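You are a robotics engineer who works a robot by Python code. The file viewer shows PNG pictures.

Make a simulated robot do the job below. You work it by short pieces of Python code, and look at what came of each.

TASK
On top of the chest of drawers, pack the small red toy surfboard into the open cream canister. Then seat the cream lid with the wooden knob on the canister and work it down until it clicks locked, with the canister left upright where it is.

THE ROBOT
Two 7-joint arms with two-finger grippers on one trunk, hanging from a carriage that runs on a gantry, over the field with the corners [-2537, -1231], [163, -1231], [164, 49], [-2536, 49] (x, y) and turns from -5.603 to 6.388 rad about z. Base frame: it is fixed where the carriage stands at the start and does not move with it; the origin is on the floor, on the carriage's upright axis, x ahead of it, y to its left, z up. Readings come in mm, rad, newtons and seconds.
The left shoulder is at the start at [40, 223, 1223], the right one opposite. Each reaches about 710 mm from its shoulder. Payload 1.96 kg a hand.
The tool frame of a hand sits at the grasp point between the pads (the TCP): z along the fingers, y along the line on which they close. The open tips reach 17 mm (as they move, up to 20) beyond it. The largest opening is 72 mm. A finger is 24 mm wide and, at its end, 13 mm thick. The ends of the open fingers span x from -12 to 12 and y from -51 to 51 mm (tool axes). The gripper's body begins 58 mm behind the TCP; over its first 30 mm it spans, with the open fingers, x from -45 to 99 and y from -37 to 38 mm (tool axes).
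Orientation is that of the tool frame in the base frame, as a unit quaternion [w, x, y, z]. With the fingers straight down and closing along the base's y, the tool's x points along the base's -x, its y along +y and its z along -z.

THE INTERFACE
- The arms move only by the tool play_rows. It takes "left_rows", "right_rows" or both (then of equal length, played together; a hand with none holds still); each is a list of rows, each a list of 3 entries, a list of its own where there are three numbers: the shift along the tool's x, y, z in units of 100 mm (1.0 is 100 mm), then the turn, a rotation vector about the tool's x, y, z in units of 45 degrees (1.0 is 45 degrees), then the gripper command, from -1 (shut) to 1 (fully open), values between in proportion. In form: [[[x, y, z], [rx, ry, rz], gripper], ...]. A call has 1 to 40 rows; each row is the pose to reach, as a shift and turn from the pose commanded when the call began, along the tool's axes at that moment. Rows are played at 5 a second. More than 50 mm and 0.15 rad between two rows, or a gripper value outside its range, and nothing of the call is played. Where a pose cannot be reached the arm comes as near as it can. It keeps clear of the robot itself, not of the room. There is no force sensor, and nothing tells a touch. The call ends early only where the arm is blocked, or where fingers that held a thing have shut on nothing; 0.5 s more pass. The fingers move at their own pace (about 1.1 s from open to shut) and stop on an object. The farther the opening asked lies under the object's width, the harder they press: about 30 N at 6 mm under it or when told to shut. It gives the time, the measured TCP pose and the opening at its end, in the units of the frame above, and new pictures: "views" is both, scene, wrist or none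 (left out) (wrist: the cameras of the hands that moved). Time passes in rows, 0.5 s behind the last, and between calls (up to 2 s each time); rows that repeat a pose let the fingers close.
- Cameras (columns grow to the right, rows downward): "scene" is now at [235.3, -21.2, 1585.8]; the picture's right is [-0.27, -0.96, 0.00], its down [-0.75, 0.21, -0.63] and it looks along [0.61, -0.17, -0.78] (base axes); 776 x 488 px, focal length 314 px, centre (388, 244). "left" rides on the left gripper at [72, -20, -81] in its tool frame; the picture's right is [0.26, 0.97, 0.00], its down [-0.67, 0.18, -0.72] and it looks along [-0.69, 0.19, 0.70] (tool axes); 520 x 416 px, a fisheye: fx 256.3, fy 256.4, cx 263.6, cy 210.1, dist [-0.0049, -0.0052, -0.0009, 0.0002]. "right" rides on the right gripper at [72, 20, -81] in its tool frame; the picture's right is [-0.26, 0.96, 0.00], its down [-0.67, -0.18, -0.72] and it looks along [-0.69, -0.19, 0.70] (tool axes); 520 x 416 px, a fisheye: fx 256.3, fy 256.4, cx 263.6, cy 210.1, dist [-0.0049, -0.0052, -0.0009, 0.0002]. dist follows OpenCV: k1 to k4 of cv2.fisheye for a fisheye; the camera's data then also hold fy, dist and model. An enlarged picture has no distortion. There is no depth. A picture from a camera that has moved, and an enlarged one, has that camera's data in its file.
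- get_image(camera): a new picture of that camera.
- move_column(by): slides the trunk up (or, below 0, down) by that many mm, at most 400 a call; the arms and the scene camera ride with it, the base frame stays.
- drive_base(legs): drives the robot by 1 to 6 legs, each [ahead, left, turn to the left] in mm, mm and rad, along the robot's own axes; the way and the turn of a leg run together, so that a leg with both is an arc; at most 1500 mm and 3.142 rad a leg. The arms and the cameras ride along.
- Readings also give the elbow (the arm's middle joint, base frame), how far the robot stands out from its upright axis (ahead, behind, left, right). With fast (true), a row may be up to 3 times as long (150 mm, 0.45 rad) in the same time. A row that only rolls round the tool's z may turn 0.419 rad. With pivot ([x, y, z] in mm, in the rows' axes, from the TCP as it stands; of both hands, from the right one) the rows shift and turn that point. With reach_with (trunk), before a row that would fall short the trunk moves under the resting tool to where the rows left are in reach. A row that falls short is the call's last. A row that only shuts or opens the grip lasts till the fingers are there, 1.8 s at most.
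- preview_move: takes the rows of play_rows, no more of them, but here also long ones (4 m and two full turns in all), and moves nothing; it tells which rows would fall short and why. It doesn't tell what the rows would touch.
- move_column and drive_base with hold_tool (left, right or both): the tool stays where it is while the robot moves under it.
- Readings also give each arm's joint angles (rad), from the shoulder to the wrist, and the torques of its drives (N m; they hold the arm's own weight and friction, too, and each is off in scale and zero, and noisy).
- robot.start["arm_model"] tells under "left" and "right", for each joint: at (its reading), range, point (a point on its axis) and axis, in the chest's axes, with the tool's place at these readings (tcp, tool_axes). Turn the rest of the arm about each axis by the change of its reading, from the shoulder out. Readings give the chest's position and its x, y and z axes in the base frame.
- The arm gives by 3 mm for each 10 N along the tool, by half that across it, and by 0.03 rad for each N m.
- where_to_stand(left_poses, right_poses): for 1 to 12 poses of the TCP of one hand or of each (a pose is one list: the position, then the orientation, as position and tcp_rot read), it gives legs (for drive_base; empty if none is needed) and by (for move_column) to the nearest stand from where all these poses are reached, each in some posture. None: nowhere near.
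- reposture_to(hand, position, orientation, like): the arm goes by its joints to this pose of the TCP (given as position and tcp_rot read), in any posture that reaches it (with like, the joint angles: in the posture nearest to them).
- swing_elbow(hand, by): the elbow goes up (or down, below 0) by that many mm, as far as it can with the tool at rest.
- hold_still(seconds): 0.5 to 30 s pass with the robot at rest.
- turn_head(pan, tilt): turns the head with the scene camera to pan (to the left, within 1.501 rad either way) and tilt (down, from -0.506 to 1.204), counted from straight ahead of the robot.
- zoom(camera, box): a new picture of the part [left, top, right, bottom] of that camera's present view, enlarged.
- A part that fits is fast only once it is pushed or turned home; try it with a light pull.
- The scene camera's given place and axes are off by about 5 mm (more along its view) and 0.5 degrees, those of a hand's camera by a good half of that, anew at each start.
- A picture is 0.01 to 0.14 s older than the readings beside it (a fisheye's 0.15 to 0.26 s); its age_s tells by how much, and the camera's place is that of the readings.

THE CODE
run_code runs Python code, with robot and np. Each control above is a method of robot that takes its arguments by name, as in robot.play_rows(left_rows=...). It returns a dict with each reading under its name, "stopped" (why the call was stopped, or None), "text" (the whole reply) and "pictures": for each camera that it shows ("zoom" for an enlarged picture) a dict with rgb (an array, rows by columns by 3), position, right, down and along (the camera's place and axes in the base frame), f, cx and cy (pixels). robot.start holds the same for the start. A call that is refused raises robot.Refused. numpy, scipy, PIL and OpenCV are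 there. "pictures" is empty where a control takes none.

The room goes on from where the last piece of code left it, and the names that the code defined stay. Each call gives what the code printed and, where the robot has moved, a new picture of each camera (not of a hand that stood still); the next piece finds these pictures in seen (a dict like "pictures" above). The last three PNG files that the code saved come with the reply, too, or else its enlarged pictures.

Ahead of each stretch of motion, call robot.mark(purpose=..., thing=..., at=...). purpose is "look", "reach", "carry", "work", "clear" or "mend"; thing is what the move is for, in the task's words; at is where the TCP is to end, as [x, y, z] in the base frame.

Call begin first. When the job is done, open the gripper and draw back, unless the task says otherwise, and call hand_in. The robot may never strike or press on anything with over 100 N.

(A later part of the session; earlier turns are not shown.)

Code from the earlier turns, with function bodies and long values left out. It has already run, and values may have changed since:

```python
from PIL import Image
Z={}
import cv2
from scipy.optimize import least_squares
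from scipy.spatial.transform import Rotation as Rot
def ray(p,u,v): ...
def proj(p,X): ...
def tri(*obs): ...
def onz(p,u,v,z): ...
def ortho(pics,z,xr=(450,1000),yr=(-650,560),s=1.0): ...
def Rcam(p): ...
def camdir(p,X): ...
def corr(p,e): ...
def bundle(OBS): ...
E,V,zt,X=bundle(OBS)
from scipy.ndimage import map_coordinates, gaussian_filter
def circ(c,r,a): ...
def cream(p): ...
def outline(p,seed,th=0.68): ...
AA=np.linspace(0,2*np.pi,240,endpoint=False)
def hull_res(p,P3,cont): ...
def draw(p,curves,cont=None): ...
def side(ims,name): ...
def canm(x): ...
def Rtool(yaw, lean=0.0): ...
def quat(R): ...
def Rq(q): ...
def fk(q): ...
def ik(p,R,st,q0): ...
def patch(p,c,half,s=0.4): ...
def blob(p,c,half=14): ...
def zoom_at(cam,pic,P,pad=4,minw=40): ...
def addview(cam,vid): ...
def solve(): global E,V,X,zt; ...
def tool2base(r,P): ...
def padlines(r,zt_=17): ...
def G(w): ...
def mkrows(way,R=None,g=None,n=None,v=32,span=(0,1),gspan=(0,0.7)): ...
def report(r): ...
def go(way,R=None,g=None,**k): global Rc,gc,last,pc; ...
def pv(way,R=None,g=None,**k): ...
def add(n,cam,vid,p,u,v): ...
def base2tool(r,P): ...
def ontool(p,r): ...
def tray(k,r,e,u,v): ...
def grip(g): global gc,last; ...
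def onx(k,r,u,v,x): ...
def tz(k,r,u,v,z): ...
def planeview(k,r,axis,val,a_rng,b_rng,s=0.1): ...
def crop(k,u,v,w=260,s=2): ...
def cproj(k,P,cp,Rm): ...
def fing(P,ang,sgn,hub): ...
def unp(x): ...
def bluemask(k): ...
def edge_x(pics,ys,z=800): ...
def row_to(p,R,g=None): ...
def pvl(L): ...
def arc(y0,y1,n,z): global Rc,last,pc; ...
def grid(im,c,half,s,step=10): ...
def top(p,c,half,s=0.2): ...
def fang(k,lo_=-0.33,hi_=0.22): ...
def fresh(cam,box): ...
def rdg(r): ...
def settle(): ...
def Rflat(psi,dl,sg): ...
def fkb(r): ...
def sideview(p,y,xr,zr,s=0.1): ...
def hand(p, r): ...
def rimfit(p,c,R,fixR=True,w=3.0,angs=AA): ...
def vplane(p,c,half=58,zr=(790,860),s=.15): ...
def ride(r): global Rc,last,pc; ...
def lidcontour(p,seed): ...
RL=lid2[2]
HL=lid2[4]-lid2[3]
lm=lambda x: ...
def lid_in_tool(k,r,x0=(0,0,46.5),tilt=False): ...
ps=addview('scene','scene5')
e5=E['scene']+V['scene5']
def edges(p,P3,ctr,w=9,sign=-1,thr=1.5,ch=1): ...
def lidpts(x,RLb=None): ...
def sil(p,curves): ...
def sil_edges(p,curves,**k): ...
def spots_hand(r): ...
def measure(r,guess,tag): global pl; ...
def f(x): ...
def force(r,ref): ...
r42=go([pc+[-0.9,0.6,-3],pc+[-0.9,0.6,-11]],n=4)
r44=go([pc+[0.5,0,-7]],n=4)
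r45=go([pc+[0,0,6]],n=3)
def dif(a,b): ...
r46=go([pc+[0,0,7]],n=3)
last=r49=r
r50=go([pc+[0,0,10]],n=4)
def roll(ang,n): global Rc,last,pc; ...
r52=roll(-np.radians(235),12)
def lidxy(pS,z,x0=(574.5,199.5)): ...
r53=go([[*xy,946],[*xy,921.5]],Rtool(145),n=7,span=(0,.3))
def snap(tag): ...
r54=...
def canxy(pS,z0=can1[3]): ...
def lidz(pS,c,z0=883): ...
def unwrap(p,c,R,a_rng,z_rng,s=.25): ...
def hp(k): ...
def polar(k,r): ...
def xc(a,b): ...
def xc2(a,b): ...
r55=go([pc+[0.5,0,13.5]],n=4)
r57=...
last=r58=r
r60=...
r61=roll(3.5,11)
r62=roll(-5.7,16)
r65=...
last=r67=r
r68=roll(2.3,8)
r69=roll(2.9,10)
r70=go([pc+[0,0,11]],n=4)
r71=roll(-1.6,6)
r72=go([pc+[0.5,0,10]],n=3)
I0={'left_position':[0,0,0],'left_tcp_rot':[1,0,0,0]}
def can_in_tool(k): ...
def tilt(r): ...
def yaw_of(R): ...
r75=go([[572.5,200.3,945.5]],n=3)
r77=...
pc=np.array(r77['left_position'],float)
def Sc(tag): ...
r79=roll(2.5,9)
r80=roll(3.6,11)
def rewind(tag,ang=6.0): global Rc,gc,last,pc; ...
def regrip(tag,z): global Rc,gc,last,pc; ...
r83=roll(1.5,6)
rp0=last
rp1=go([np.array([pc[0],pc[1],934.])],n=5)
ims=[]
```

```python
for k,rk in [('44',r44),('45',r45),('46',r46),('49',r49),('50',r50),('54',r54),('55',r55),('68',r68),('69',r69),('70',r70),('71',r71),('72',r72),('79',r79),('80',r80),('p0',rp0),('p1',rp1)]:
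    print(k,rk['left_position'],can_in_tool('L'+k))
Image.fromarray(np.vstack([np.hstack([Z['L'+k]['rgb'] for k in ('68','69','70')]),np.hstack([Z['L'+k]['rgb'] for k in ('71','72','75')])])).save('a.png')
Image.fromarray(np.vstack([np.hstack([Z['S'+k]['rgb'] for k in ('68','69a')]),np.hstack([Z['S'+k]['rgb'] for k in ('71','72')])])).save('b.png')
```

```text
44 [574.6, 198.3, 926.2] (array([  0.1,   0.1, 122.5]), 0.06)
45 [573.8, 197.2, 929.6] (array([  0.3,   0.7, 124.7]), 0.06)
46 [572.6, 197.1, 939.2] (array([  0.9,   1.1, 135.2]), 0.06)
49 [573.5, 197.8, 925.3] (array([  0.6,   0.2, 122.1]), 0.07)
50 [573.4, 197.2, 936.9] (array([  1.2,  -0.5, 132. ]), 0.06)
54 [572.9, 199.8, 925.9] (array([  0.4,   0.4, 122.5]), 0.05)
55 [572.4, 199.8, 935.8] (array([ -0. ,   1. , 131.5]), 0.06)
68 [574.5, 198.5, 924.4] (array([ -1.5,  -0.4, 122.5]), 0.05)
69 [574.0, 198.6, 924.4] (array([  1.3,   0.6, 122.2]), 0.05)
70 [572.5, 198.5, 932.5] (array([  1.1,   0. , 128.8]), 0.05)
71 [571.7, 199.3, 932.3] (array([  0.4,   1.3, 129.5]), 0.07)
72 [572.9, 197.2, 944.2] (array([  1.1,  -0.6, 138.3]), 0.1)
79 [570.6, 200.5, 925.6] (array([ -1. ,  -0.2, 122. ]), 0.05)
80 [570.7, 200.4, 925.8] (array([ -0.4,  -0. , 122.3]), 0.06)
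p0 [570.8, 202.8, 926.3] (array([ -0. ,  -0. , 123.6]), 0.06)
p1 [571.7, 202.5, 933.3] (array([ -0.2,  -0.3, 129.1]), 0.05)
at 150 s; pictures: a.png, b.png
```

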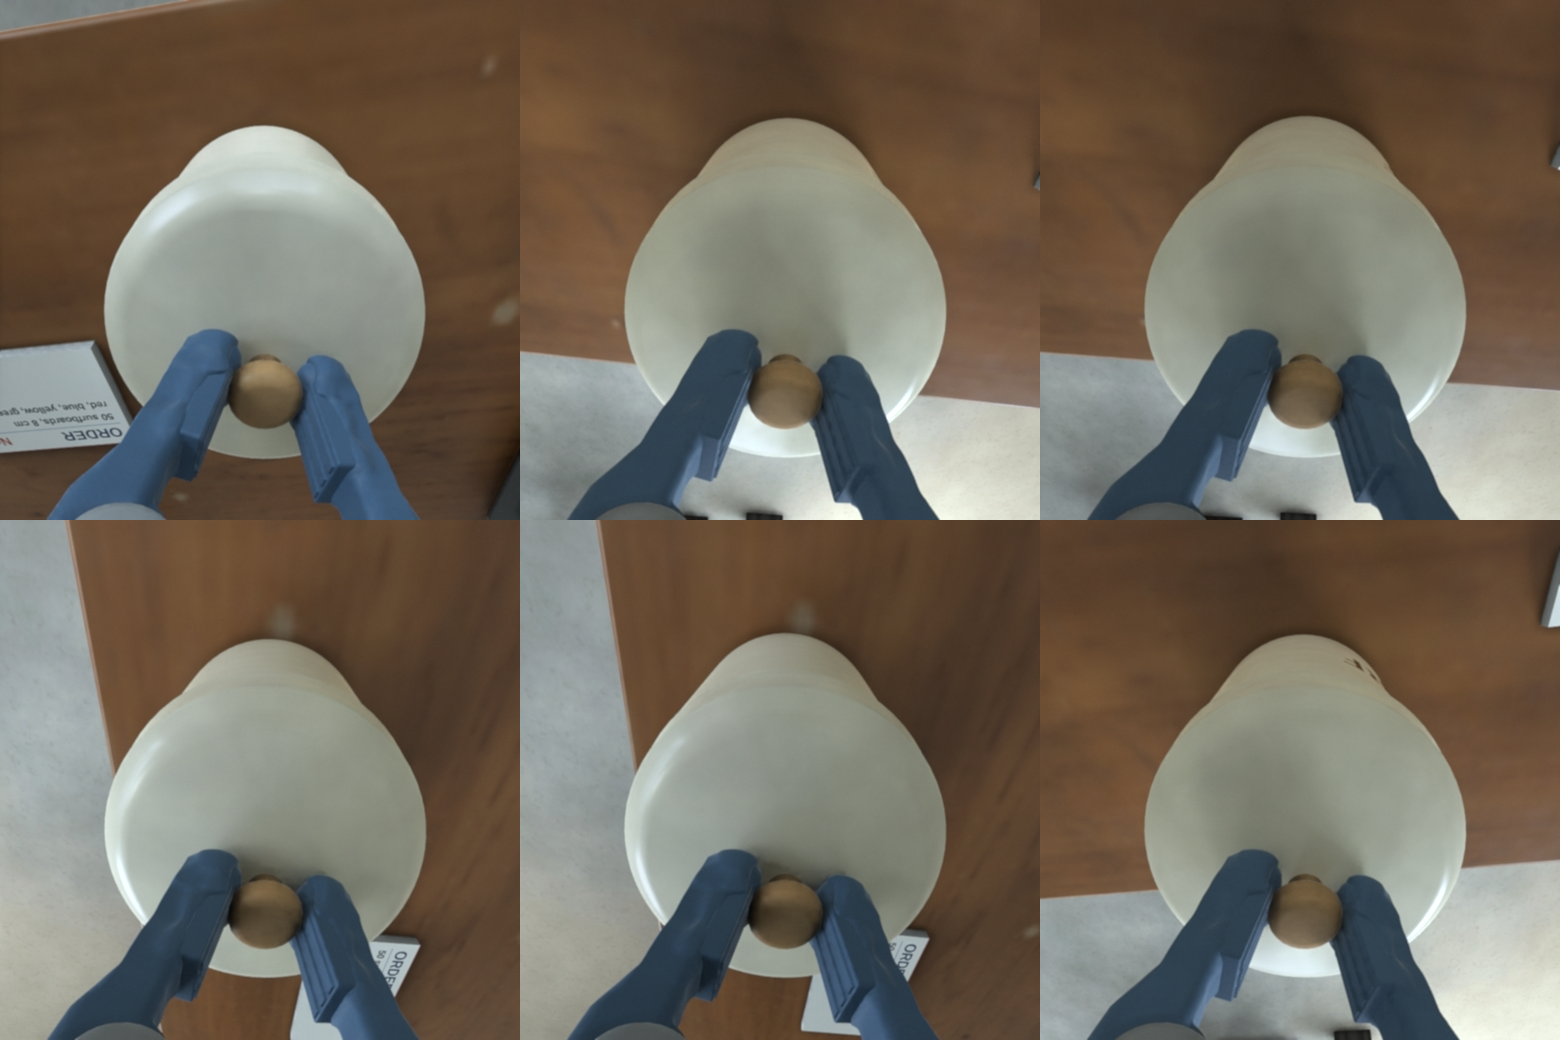

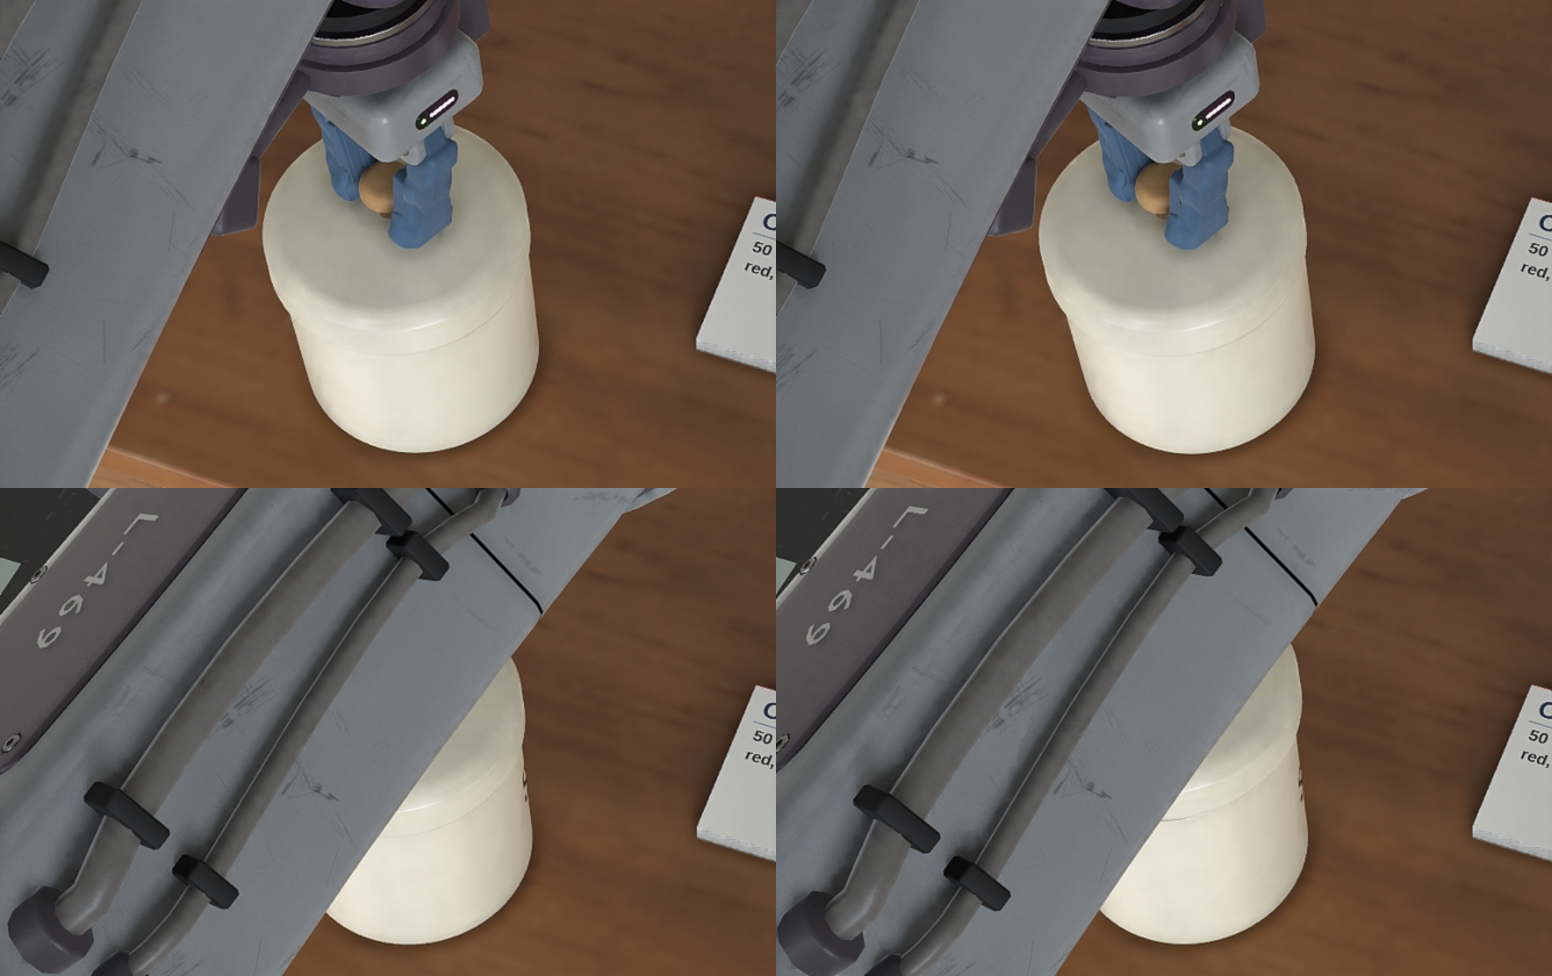

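```python
def unw2(p,c,R,a_rng,z_rng,s=.25):
    A,Zg=np.meshgrid(np.radians(np.arange(*a_rng,s)),np.arange(z_rng[1],z_rng[0],-s))
    uv=proj(p,np.stack([c[0]+R*np.cos(A.ravel()),c[1]+R*np.sin(A.ravel()),Zg.ravel()],1)).reshape(A.shape+(2,)).astype(np.float32)
    return cv2.remap(p['rgb'].astype(np.float32),uv[...,0],uv[...,1],cv2.INTER_CUBIC)
def enh(a,s=3,big=30,k=6000):
    a=np.maximum(a,1.);c=np.log(a[...,2]/a[...,0]);l=np.log(a.sum(2))
    f=lambda c,k:np.clip(128+k*(gaussian_filter(c,s)-gaussian_filter(c,(s,big))),0,255).astype(np.uint8)
    return f(c,k),f(l,k/2)
ims=[]
for k,r_k in [('68',r68),('69',r69),('70',r70),('71',r71),('79',r79),('80',r80),('83',r83),('p1',rp1)]:
    p=hand(Z['L'+k],r_k);R=Rq(r_k['left_tcp_rot']);yaw=np.degrees(np.arctan2(-R[1,0],-R[0,0]))
    ct=can_in_tool('L'+k)[0];c=tool2base(r_k,ct)[0];a=int(round(yaw+194))
    u=unw2(p,c,48,(a-40,a+40),(c[2]+6,c[2]+66));e=np.dstack([np.vstack(enh(u))]*3).copy();cv2.putText(e,'L'+k,(5,25),0,.7,(255,0,0),2);ims.append(e[:480,:320])
Image.fromarray(np.vstack([np.hstack(ims[i:i+4]) for i in range(0,8,4)])).save('a.png')
ims=[]
for k in ['44','54','68','77','79','81','83','p1']:
    p=Sc(k);c=canxy(p);u=unw2(p,c,48,(-220,-70),(810,870));e=np.dstack([np.vstack(enh(u))]*3).copy();cv2.putText(e,'S'+k,(5,25),0,.7,(255,0,0),2);ims.append(e)
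Image.fromarray(np.vstack([np.hstack(ims[i:i+4]) for i in range(0,8,4)])).save('b.png')
```

```text
at 150 s; pictures: a.png
```

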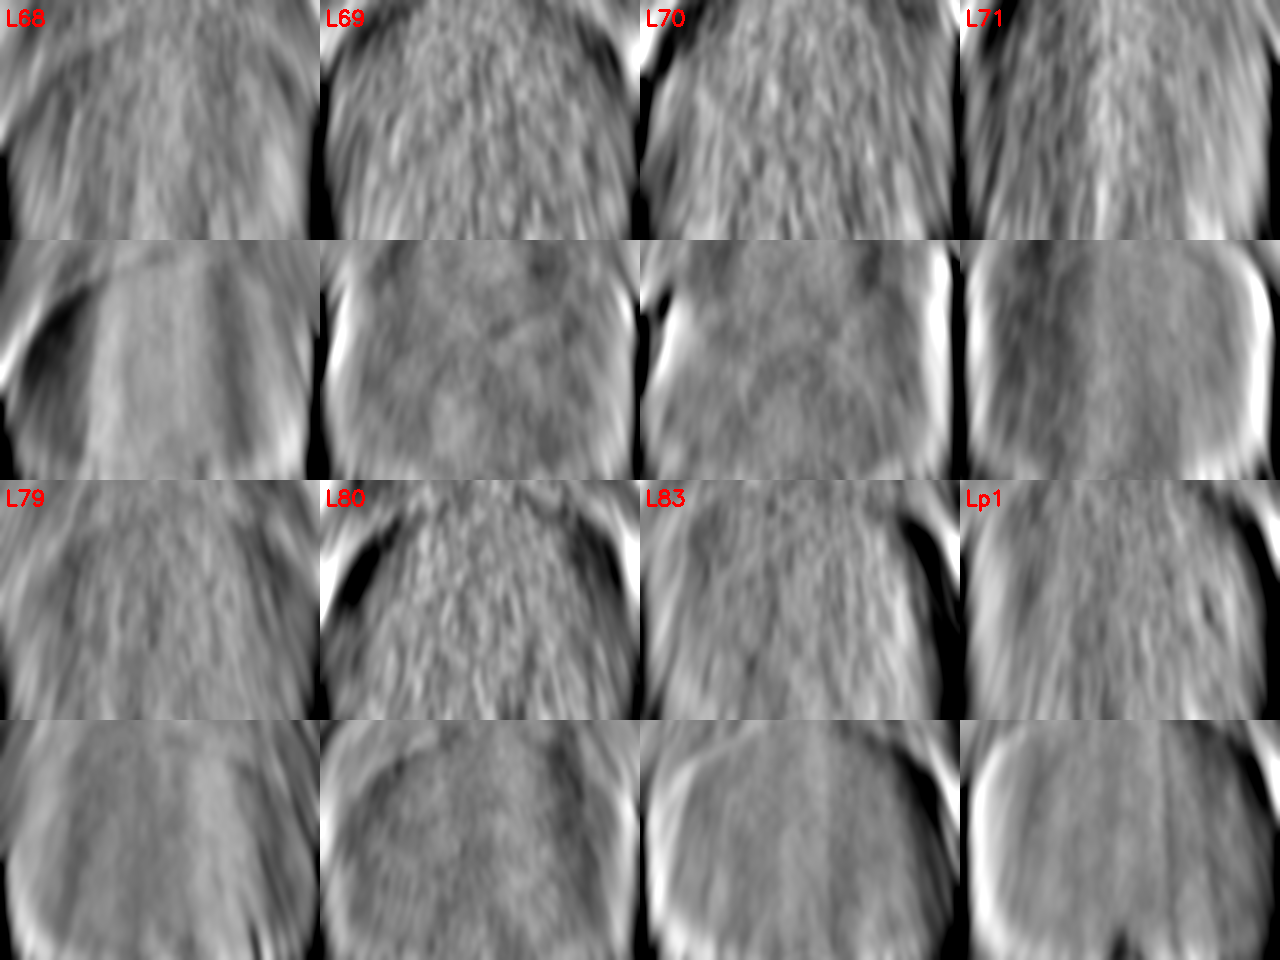

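```python
robot.mark(purpose='work',thing='cream lid with the wooden knob',at=[float(pc[0]),float(pc[1]),918.5])
rp2=go([np.array([pc[0],pc[1],918.5])],n=8)
if rp2['stopped']: pc=np.array(rp2['left_position'],float);Rc=Rq(rp2['left_tcp_rot'])
settle();settle();snap('p2');c=canxy(Sc('p2'));print(c.round(1),lidz(Sc('p2'),c),can_in_tool('Lp2'),force(rp2,rp1))
side([Z['Sp0']['rgb'],Z['Sp2']['rgb']],'a.png')
```

```text
t 151.3 stopped None pos [570.8, 201.9, 925.1] cmd [572.2 201.7 918.5] err [-1.4  0.2  6.6] rot err [0.0005 0.01   0.0006] w 17.3
  q [2.41, 0.792, -0.913, 1.714, -0.225, -0.421, 1.122] tau [3.31, -4.01, -0.28, -2.83, 0.09, 1.19, 0.01] chest [2.5, 40.2, 1220.2]
[570.7 201.4] [881.55   0.01] (array([ -0.5,  -0.4, 123.8]), 0.05) [-7.1 -0.6 27.5]
at 151 s; pictures: scene, left, a.png
```

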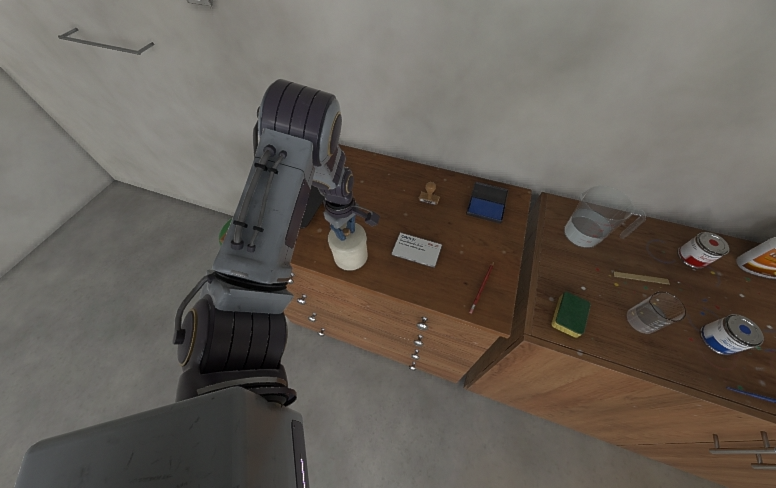

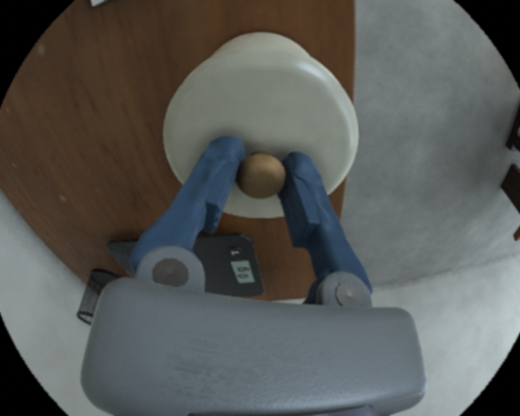

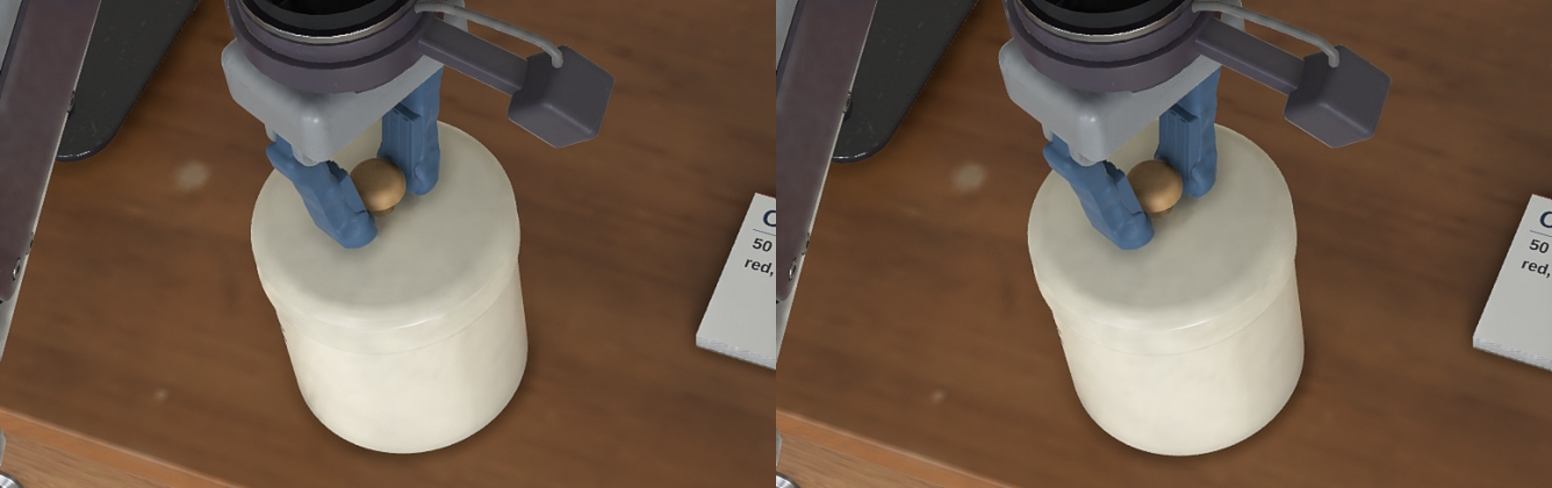

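```python
ims=[]
U={}
for k in ['44','54','57','68','77','79','81','83','p2']:
    p=Sc(k);c=canxy(p);U[k]=unw2(p,c,48,(-220,-70),(808,876),s=.4)
M=np.median([np.log(np.maximum(U[k],1)) - np.log(np.maximum(U[k],1)).mean((0,1)) for k in ['44','54','77','81','83']],0)
for k in U:
    d=np.log(np.maximum(U[k],1))-M;d-=np.median(d,(0,1));d=gaussian_filter(d,(1.5,1.5,0));d-=gaussian_filter(np.clip(d,-.03,.03),(30,30,0))
    e=np.clip(128+d*6000,0,255).astype(np.uint8).copy();cv2.putText(e,'S'+k,(5,25),0,.7,(255,0,0),2);ims.append(e)
Image.fromarray(np.vstack([np.hstack(ims[i:i+3]) for i in range(0,9,3)])).save('b.png')
```

```text
at 151 s; pictures: b.png
```

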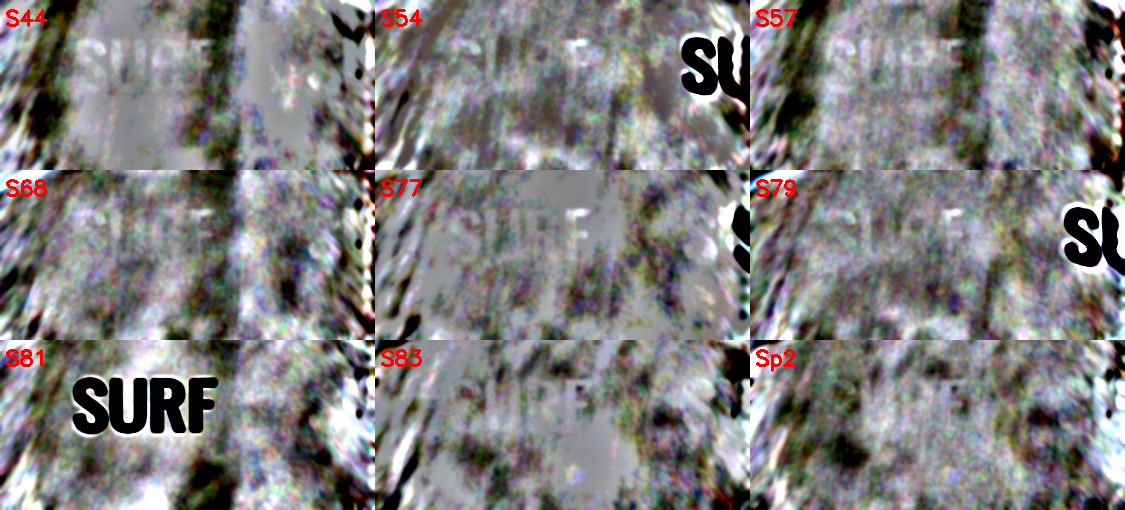

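```python
robot.mark(purpose='work',thing='cream lid with the wooden knob',at=[float(pc[0]),float(pc[1]),918.5])
rp3=roll(1.5,9)
settle();settle();snap('p3');c=canxy(Sc('p3'));print(c.round(1),lidz(Sc('p3'),c),can_in_tool('Lp3'),force(rp3,r60))
def mott(keys,name='b.png'):
    ims=[]
    for k in keys:
        p=Sc(k);u=unw2(p,canxy(p),48,(-220,-70),(808,876),s=.4)
        d=np.log(np.maximum(u,1))-M;d-=np.median(d,(0,1));d=gaussian_filter(d,(1.5,1.5,0));d-=gaussian_filter(np.clip(d,-.03,.03),(30,30,0))
        e=np.clip(128+d*6000,0,255).astype(np.uint8).copy();cv2.putText(e,'S'+k,(5,25),0,.7,(255,0,0),2)
        a=Z['L'+k]['rgb'].astype(float)[150:470,100:430]+1
        c=gaussian_filter(np.log(a[...,2]/a[...,0]),2.5);c=c-cv2.medianBlur(np.clip(c*400+128,0,255).astype(np.uint8),81)/400.+128/400.
        im=np.dstack([np.clip(128+c*5000,0,255).astype(np.uint8)]*3)
        ims.append(np.hstack([cv2.resize(e,(750,340)),cv2.resize(im,(350,340))]))
    Image.fromarray(np.vstack(ims)).save(name)
mott(['p2','p3'])
side([Z['Sp2']['rgb'],Z['Sp3']['rgb']],'a.png')
```

```text
t 153.5 stopped None pos [573.1, 201.1, 925.3] cmd [572.2 201.7 918.5] err [ 0.9 -0.6  6.8] rot err [0.0003 0.002  0.0133] w 16.8
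  q [2.143, 0.667, -1.021, 1.686, -0.614, -0.349, -0.164] tau [2.9, -2.45, -1.21, 0.17, -0.01, -0.03, -0.31] chest [4.3, 40.6, 1220.4]
Traceback (most recent call last):
  File "code120", line 3, in <module>
    settle();settle();snap('p3');c=canxy(Sc('p3'));print(c.round(1),lidz(Sc('p3'),c),can_in_tool('Lp3'),force(rp3,r60))
                                                                                                        ~~~~~^^^^^^^^^
  File "code74", line 3, in force
    q=np.array(r['left_joint angles']);p,R,pts,ax=fk(q);A=np.array(r['chest axes']).T
                                                  ~~^^^
  File "code8", line 16, in fk
    p=np.array(M['point'][i]);a=np.array(M['axis'][i]);a=a/np.linalg.norm(a)
               ~^^^^^^^^^
IndexError: only integers, slices (`:`), ellipsis (`...`), numpy.newaxis (`None`) and integer or boolean arrays are valid indices
at 153 s; pictures: scene, left, 904_zoom.png, 905_zoom.png
```

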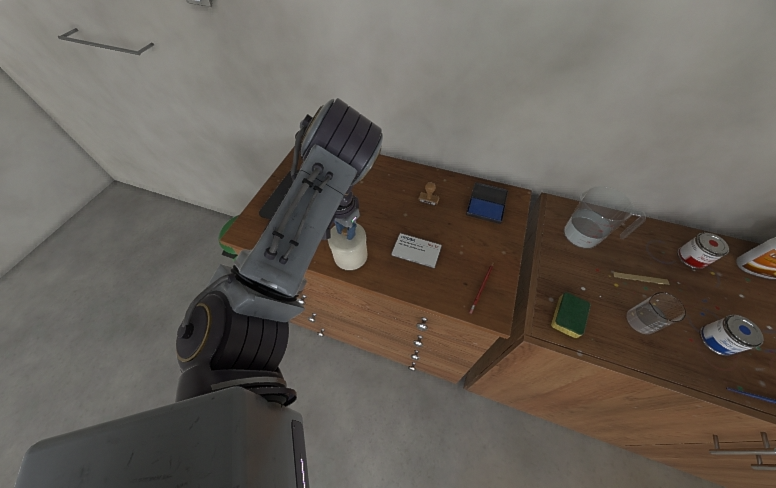

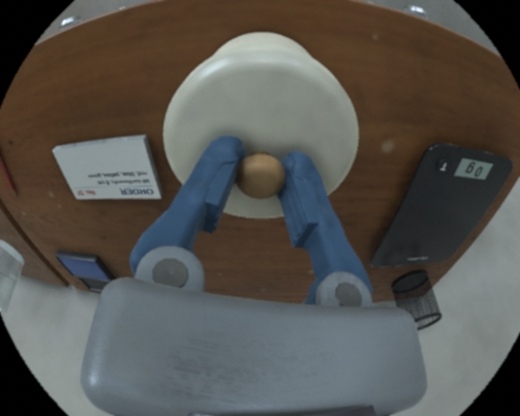

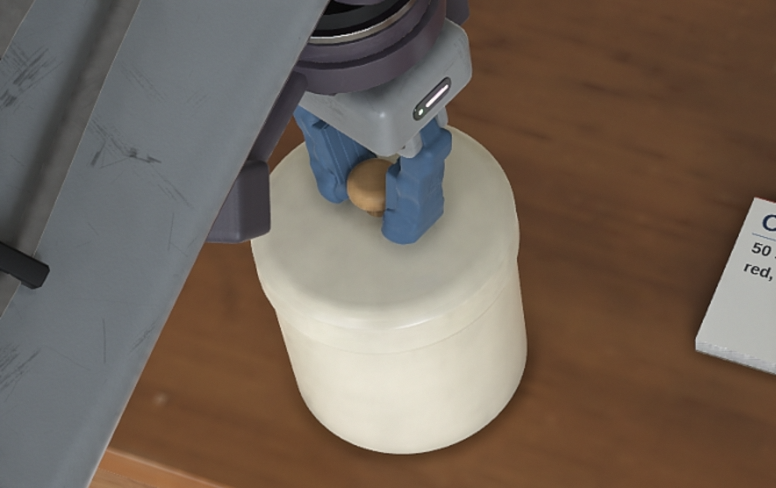

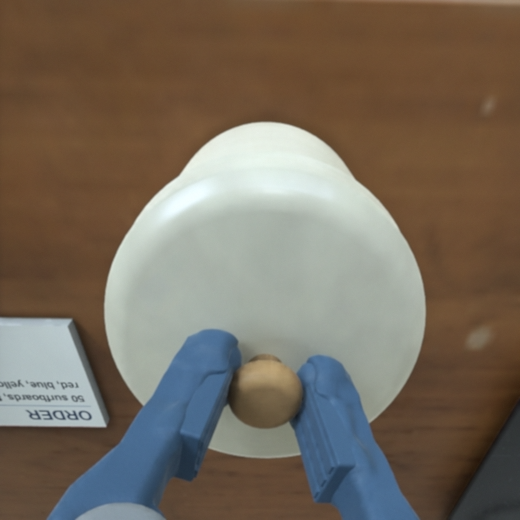

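```python
MOT=M;M=robot.start['arm_model']['left']
print(fkb(rp3)[0] if True else '')
c=canxy(Sc('p3'));print(c.round(1),lidz(Sc('p3'),c),can_in_tool('Lp3'),force(rp3,r68))
def mott(keys,name='b.png'):
    ims=[]
    for k in keys:
        p=Sc(k);u=unw2(p,canxy(p),48,(-220,-70),(808,876),s=.4)
        d=np.log(np.maximum(u,1))-MOT;d-=np.median(d,(0,1));d=gaussian_filter(d,(1.5,1.5,0));d-=gaussian_filter(np.clip(d,-.03,.03),(30,30,0))
        e=np.clip(128+d*6000,0,255).astype(np.uint8).copy();cv2.putText(e,'S'+k,(5,25),0,.7,(255,0,0),2)
        a=Z['L'+k]['rgb'].astype(float)[150:470,100:430]+1
        c=gaussian_filter(np.log(a[...,2]/a[...,0]),2.5);c=c-cv2.medianBlur(np.clip(c*400+128,0,255).astype(np.uint8),81)/400.+128/400.
        im=np.dstack([np.clip(128+c*5000,0,255).astype(np.uint8)]*3)
        ims.append(np.hstack([cv2.resize(e,(750,340)),cv2.resize(im,(350,340))]))
    Image.fromarray(np.vstack(ims)).save(name)
mott(['p2','p3'])
side([Z['Sp2']['rgb'],Z['Sp3']['rgb']],'a.png')
```

```text
574.269691148985
[571.3 202.2] [881.7    0.09] (array([ -0.1,   0.2, 122.9]), 0.05) [-1.1 -1.1 19.6]
at 153 s; pictures: b.png, a.png
```

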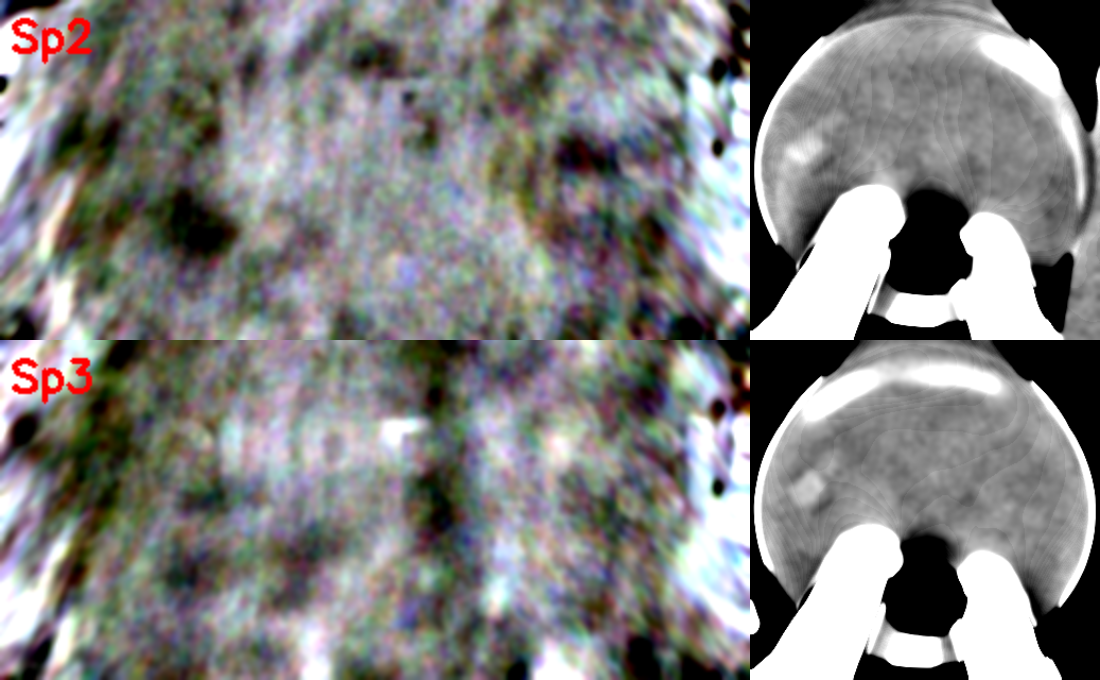

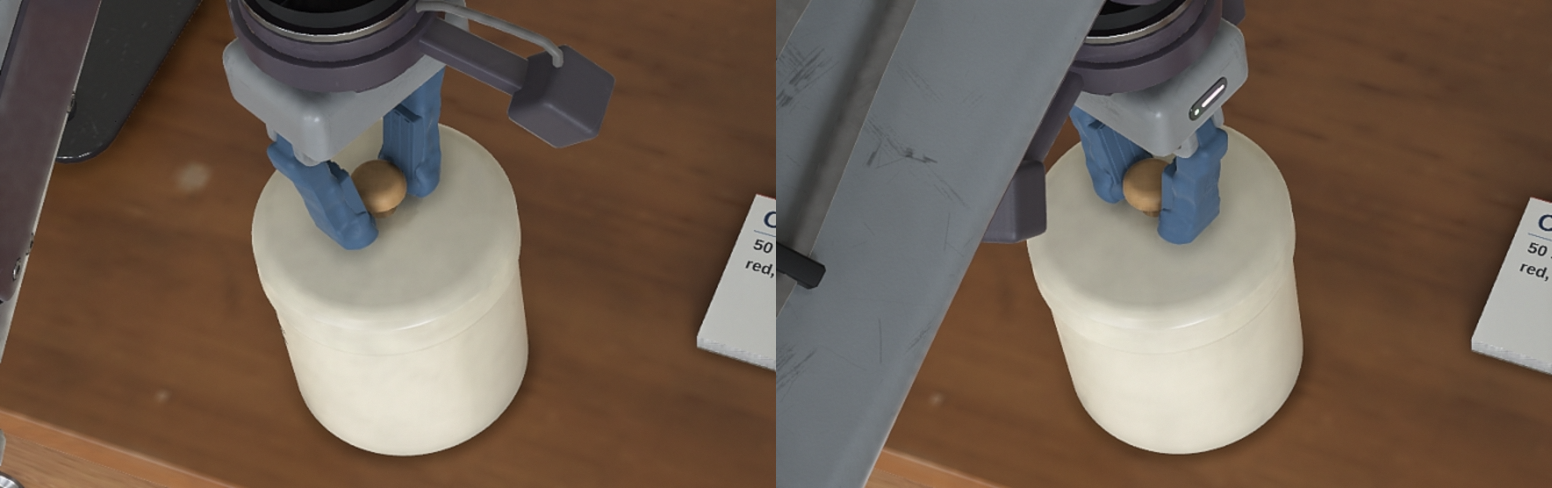

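```python
robot.mark(purpose='work',thing='cream lid with the wooden knob',at=[float(pc[0]),float(pc[1]),931.])
rp4=go([np.array([pc[0],pc[1],931.])],n=8)
settle();settle();snap('p4');c=canxy(Sc('p4'));print(c.round(1),lidz(Sc('p4'),c),can_in_tool('Lp4'),force(rp4,r68))
side([Z['Sp3']['rgb'],Z['Sp4']['rgb']],'a.png')
```

```text
t 155.4 stopped None pos [571.4, 201.4, 932.3] cmd [572.2 201.7 931. ] err [-0.8 -0.3  1.3] rot err [-0.0027  0.0085 -0.0051] w 16.8
  q [2.159, 0.658, -1.04, 1.689, -0.628, -0.368, -0.178] tau [7.28, -5.87, -3.88, -2.46, -0.08, -0.13, -0.02] chest [1.6, 39.9, 1219.1]
[572.5 202.5] [885.8    0.85] (array([ -2.1,   1.7, 127.6]), 0.05) [-1.3 -0.6 -2.4]
at 155 s; pictures: scene, left, a.png
```

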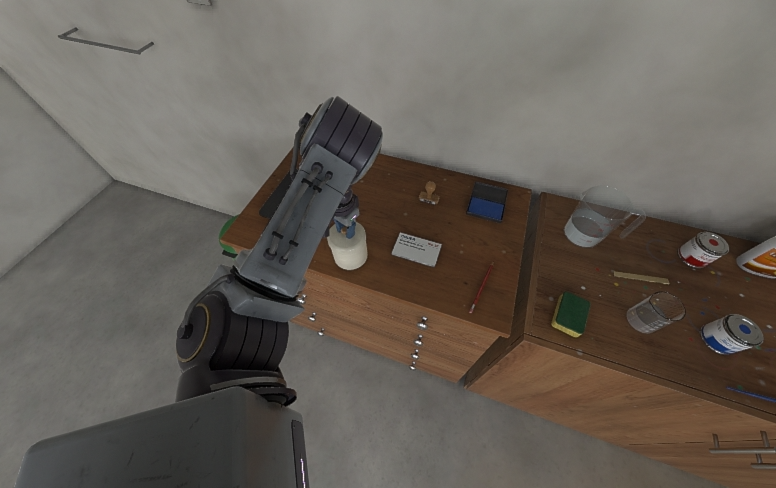

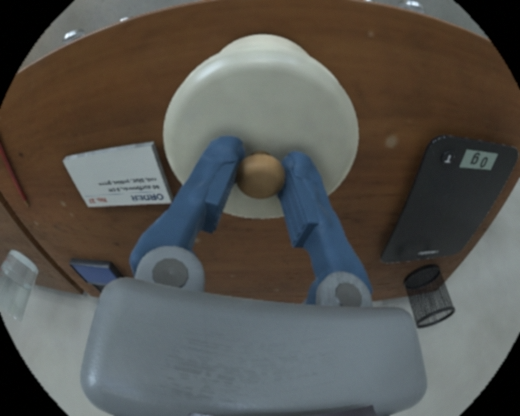

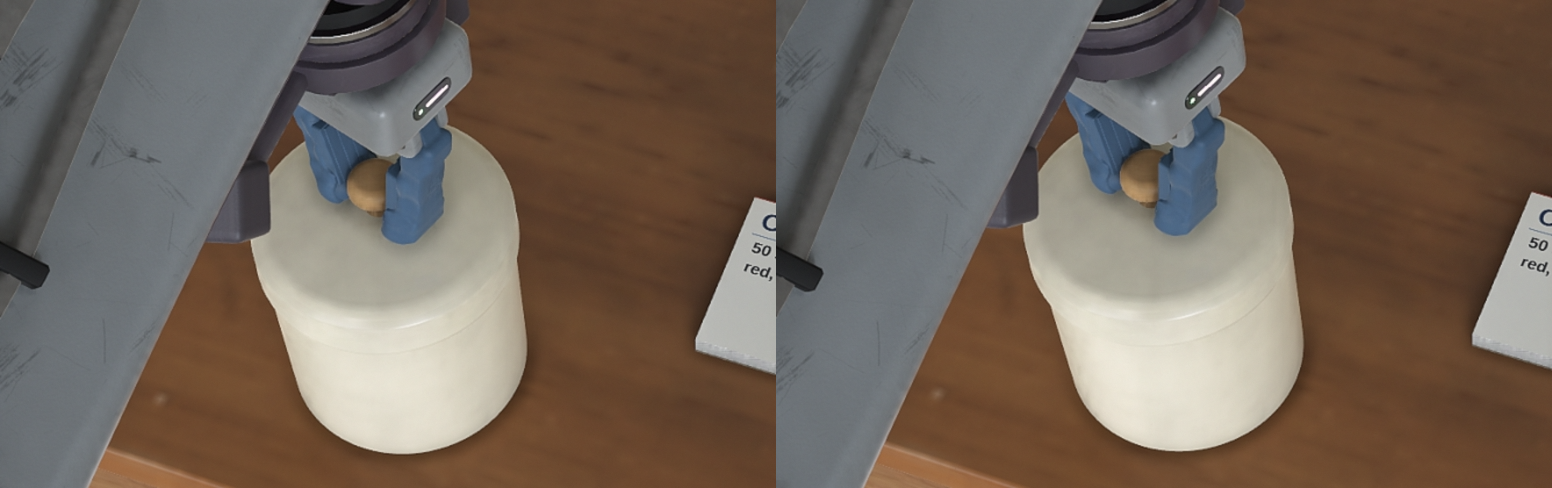

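```python
def lid_in_tool(k):
    p=hand(Z[k],I0);g=gaussian_filter(p['rgb'][...,2].astype(float),.8);pts=[]
    for a_ in np.radians(np.r_[np.arange(-118,-42,1.),np.arange(42,118,1.)]):
        d=np.array([np.sin(a_),-np.cos(a_)]);t=np.arange(135,175,.1);q=np.array([265,312.])
        v=map_coordinates(g,[q[1]+t*d[1],q[0]+t*d[0]],order=1);gr=-np.gradient(gaussian_filter(v,6));pts.append(q+d*t[gr.argmax()])
    pts=np.array(pts)
    s=least_squares(lambda x:hull_res(p,np.vstack([circ(x,RL,AA),circ(x-np.array([0,0,15.]),RL,AA)]),pts)-.5,[0,0,45.],loss='cauchy',f_scale=.3)
    return s.x.round(2),round(float(np.median(np.abs(s.fun))),2)
for k,rel in [('43',0),('44',0),('49',0),('54',187),('60',97),('68',106),('69',2),('79',202),('80',91),('83',91),('p2',91),('p3',84),('p4',84)]:
    a=lid_in_tool('L'+k);b=can_in_tool('L'+k);print(k,rel,a,b,(b[0]-a[0]).round(2))
# scene: profile along the canister's front line
def prof(k):
    p=Sc(k);c=canxy(p);u=unw2(p,c,50.1,(-175,-120),(870,895),s=.1).mean(2);z=np.arange(895,870,-.1)[:u.shape[0]]
    v=u.mean(1);v=gaussian_filter(v,3)-gaussian_filter(v,15);return round(z[30+v[30:-30].argmin()],1)
print([(k,prof(k)) for k in ['43','44','49','53','54','57','63','64','67','68','77','79','81','83','p2','p3']])
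```

```text
43 0 (array([-0.21,  0.35, 44.9 ]), 0.13) (array([  0.2,   0.2, 122.6]), 0.07) [ 0.41 -0.15 77.7 ]
44 0 (array([-0.23,  0.33, 44.76]), 0.14) (array([  0.1,   0.1, 122.5]), 0.06) [ 0.33 -0.23 77.74]
49 0 (array([ 0.17,  0.49, 44.71]), 0.11) (array([  0.6,   0.2, 122.1]), 0.07) [ 0.43 -0.29 77.39]
54 187 (array([-0.16,  0.5 , 44.73]), 0.13) (array([  0.4,   0.4, 122.5]), 0.05) [ 0.56 -0.1  77.77]
60 97 (array([-0.17,  0.54, 44.75]), 0.13) (array([ -0.4,  -0.1, 123.6]), 0.05) [-0.23 -0.64 78.85]
68 106 (array([-0.5 ,  0.37, 44.9 ]), 0.18) (array([ -1.5,  -0.4, 122.5]), 0.05) [-1.   -0.77 77.6 ]
69 2 (array([-0.23,  0.51, 44.81]), 0.14) (array([  1.3,   0.6, 122.2]), 0.05) [ 1.53  0.09 77.39]
79 202 (array([-0.34,  0.39, 44.8 ]), 0.15) (array([ -1. ,  -0.2, 122. ]), 0.05) [-0.66 -0.59 77.2 ]
80 91 (array([-0.35,  0.48, 44.85]), 0.19) (array([ -0.4,  -0. , 122.3]), 0.06) [-0.05 -0.48 77.45]
83 91 (array([-0.32,  0.31, 45.02]), 0.21) (array([ -0. ,  -0. , 123.6]), 0.06) [ 0.32 -0.31 78.58]
p2 91 (array([-0.32,  0.36, 44.94]), 0.22) (array([ -0.5,  -0.4, 123.8]), 0.05) [-0.18 -0.76 78.86]
p3 84 (array([-0.3 ,  0.41, 44.8 ]), 0.16) (array([ -0.1,   0.2, 122.9]), 0.05) [ 0.2  -0.21 78.1 ]
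p4 84 (array([-0.31,  0.42, 44.8 ]), 0.15) (array([ -2.1,   1.7, 127.6]), 0.05) [-1.79  1.28 82.8 ]
[('43', np.float64(883.1)), ('44', np.float64(883.1)), ('49', np.float64(882.5)), ('53', np.float64(882.9)), ('54', np.float64(883.0)), ('57', np.float64(883.1)), ('63', np.float64(883.3)), ('64', np.float64(883.2)), ('67', np.float64(882.9)), ('68', np.float64(882.3)), ('77', np.float64(883.7)), ('79', np.float64(882.5)), ('81', np.float64(883.4)), ('83', np.float64(883.4)), ('p2', np.float64(883.8)), ('p3', np.float64(883.5))]
at 155 s; pictures: none, as the robot has not moved
```

```python
print(robot.start['arm_model']['right'])
def quat(R):
    q=Rot.from_matrix(R).as_quat();return [float(q[3]),float(q[0]),float(q[1]),float(q[2])]
C=np.array([572.,202.,0])
def rpose(h,lean,r=42,z=924):
    ahead=np.array([np.cos(h),np.sin(h),0]);left=np.array([-np.sin(h),np.cos(h),0])
    R=Rot.from_rotvec(ahead*np.radians(lean)).as_matrix()@Rtool(np.degrees(h))
    return C-left*r+[0,0,z],R
for h in (-0.9,-0.6,-0.3,0,0.28):
    p,R=rpose(h,48)
    Rl=Rtool(np.degrees(h)-90)
    try:
        w=robot.where_to_stand(left_poses=[[572.,202.,918.]+quat(Rl),[572.,202.,965.]+quat(Rl)],right_poses=[list(map(float,p-[0,0,8]))+quat(R),list(map(float,p-R[:,2]*60))+quat(R)])
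        print(h,R[:,2].round(2),w['text'])
    except Exception as e: print(h,e)
```

```text
{'at': [2.60962, 0.25133, -0.47752, 1.56591, -0.07819, -0.99274, -0.46775], 'range': [[-1.15192, 2.96706], [-0.40143, 2.56563], [-2.56563, 2.56563], [0.03491, 2.51327], [-1.46608, 1.46608], [-2.00713, 2.00713], [-3.00197, 3.00197]], 'point': [[40.0, -157.9, 0.0], [40.0, -222.7, 0.0], [78.4, -242.1, 65.3], [187.6, -299.8, 202.3], [346.0, -397.7, 114.4], [397.9, -424.0, 76.5], [397.9, -424.0, 21.5]], 'axis': [[0.0, -1.0, 0.0], [0.8618, 0.0, -0.5072], [0.4912, -0.2487, 0.8348], [0.5081, 0.8602, -0.0427], [-0.4877, 0.2465, -0.8375], [-0.451, -0.8925, 0.0], [0.0, 0.0, -1.0]], 'slides': [False, False, False, False, False, False, False], 'tcp': [397.9, -424.0, -96.5], 'tool_axes': [[-1.0, 0.0001, 0.0], [0.0001, 1.0, 0.0], [0.0, 0.0, -1.0]]}
-0.9 [ 0.58  0.46 -0.67] legs: [[88.0, 135.8, 0.0], [0.0, 0.0, 0.524]]
by: -100.0
-0.6 [ 0.42  0.61 -0.67] legs: [[88.0, 135.8, 0.0], [0.0, 0.0, 0.524]]
by: -200.0
-0.3 [ 0.22  0.71 -0.67] legs: [[93.0, 132.3, 0.0], [0.0, 0.0, 1.047]]
by: 0.0
0 [ 0.    0.74 -0.67] legs: [[76.6, 119.5, 0.0], [0.0, 0.0, 1.047]]
by: -100.0
0.28 [-0.21  0.71 -0.67] legs: [[88.0, 135.8, 0.0], [0.0, 0.0, 1.047]]
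by: -100.0
at 155 s; pictures: scene
```

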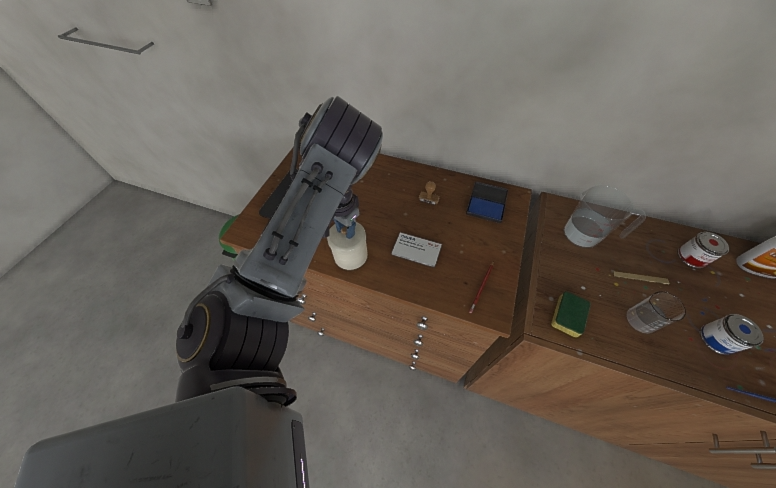

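```python
robot.mark(purpose='mend',thing='cream lid with the wooden knob',at=[572.5,202.,965.])
rq0=go([np.array([572.5,202.,965.])],R=Rtool(-35),n=6,span=(0.3,1))
rq1=robot.drive_base(legs=[[137.,46.,1.21]],hold_tool='left');last=rq1;print(rq1['text'])
rq2=robot.turn_head(pan=0.12,tilt=1.1);last=rq2
```

```text
t 157.0 stopped None pos [572.0, 202.0, 964.8] cmd [572.5 202.  965. ] err [-0.5  0.  -0.2] rot err [ 0.0012  0.0038 -0.0029] w 16.8
  q [2.178, 0.569, -1.171, 1.726, -0.759, -0.396, -0.436] tau [6.71, -6.24, -4.29, -2.3, -0.08, 0.09, -0.02] chest [1.5, 39.9, 1219.2]
t: 167.4
left_position: [563.4, 214.9, 964.5]
left_tcp_rot: [-0.004, 0.289, 0.957, -0.001]
left_gripper_width: 16.8
left_joint angles: [2.082, -0.426, -0.01, 1.265, -0.295, -0.764, -0.281]
left_joint torques: [14.52, 2.62, -1.34, -4.33, 0.01, -0.02, 0.05]
left_elbow: [353.1, 217.6, 1311.3]
right_position: [630.1, -263.8, 1121.0]
right_tcp_rot: [0.0, -0.135, 0.991, 0.0]
right_gripper_width: 71.9
right_joint angles: [2.609, 0.251, -0.478, 1.569, -0.079, -0.988, -0.469]
right_joint torques: [7.52, -5.01, -0.3, -3.68, 0.12, 0.01, 0.01]
right_elbow: [393.6, -197.6, 1419.6]
trunk travel left (down, up): [-542.0, 298.0]
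robot x, y, heading: [133.0, 37.5, 0.273]
stands out: [510.0, 94.0, 290.0, 476.0]
chest position: [134.5, 37.5, 1218.5]
chest axes: [[0.9632, 0.2689, 0.0], [-0.2689, 0.9632, -0.0001], [0.0, 0.0001, 1.0]]
head pan, tilt: [1.3, 0.981]
at 169 s; pictures: scene, right, left
```

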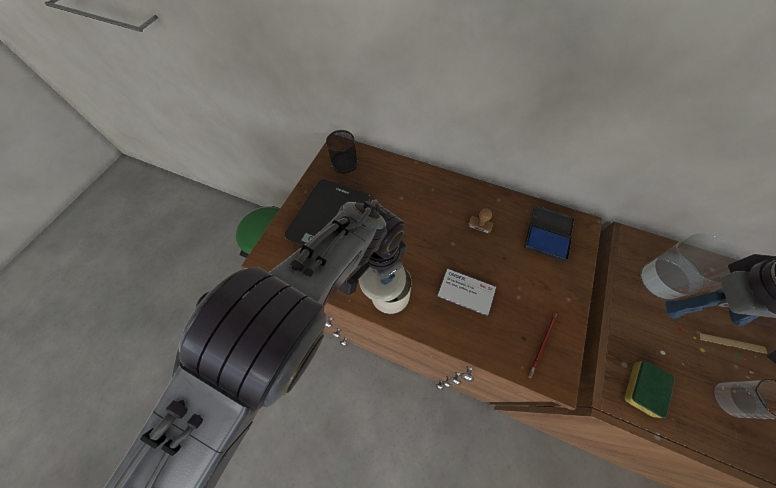

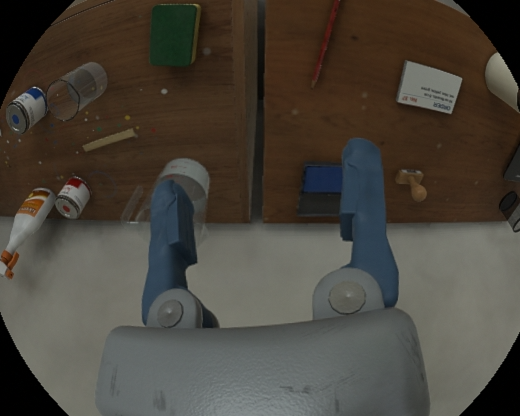

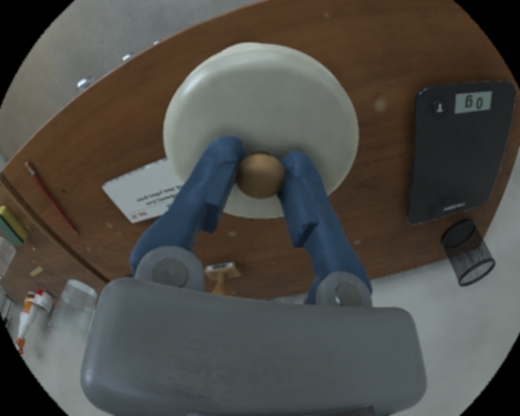

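```python
pc=np.array(last['left_position'],float);Rc=Rq(last['left_tcp_rot']);report(last)
print(e5,E)
ps_old=ps;ps=robot.get_image(camera='scene')['pictures']['scene']
Z['Sq2']=robot.zoom(camera='scene',box=[325,240,455,322])['pictures']['zoom'];Z['Lq2']=robot.zoom(camera='left',box=[140,10,380,250])['pictures']['zoom']
p=corr(Z['Sq2'],e5);im=Z['Sq2']['rgb'].copy()
lb=tool2base(last,[-.3,.42,44.8])[0]
for P,col in[(circ([571.5,202.2,803.7],48,AA),(255,0,0)),(circ([571.5,202.2,896.9],48,AA),(255,0,0)),(circ(lb,RL,AA),(0,0,255)),(circ(lb+[0,0,HL],RL,AA),(0,0,255))]:
    for u,v in proj(p,P): cv2.circle(im,(int(round(u)),int(round(v))),0,col,-1)
Image.fromarray(cv2.resize(im,None,fx=2,fy=2)).save('a.png')
```

```text
t 169.2 stopped None pos [563.4, 215.1, 964.5] cmd [563.4 215.1 964.5] err [0. 0. 0.] rot err [0. 0. 0.] w 16.8
  q [2.082, -0.426, -0.01, 1.265, -0.295, -0.764, -0.281] tau [14.33, 3.03, -1.45, -4.51, 0.0, 0.01, 0.01] chest [134.5, 37.6, 1218.5]
[-0.2666 -0.171   0.6524 -0.0023 -0.0113  0.0016] {'scene': array([-0.2426, -0.2145,  0.6952, -0.0019, -0.0109,  0.0016]), 'left': array([ 2.4871,  5.5485,  3.3107, -0.0013,  0.004 ,  0.0008]), 'right': array([-1.2936, -0.1344,  2.902 ,  0.0008, -0.0033, -0.0026])}
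at 169 s; pictures: a.png
```

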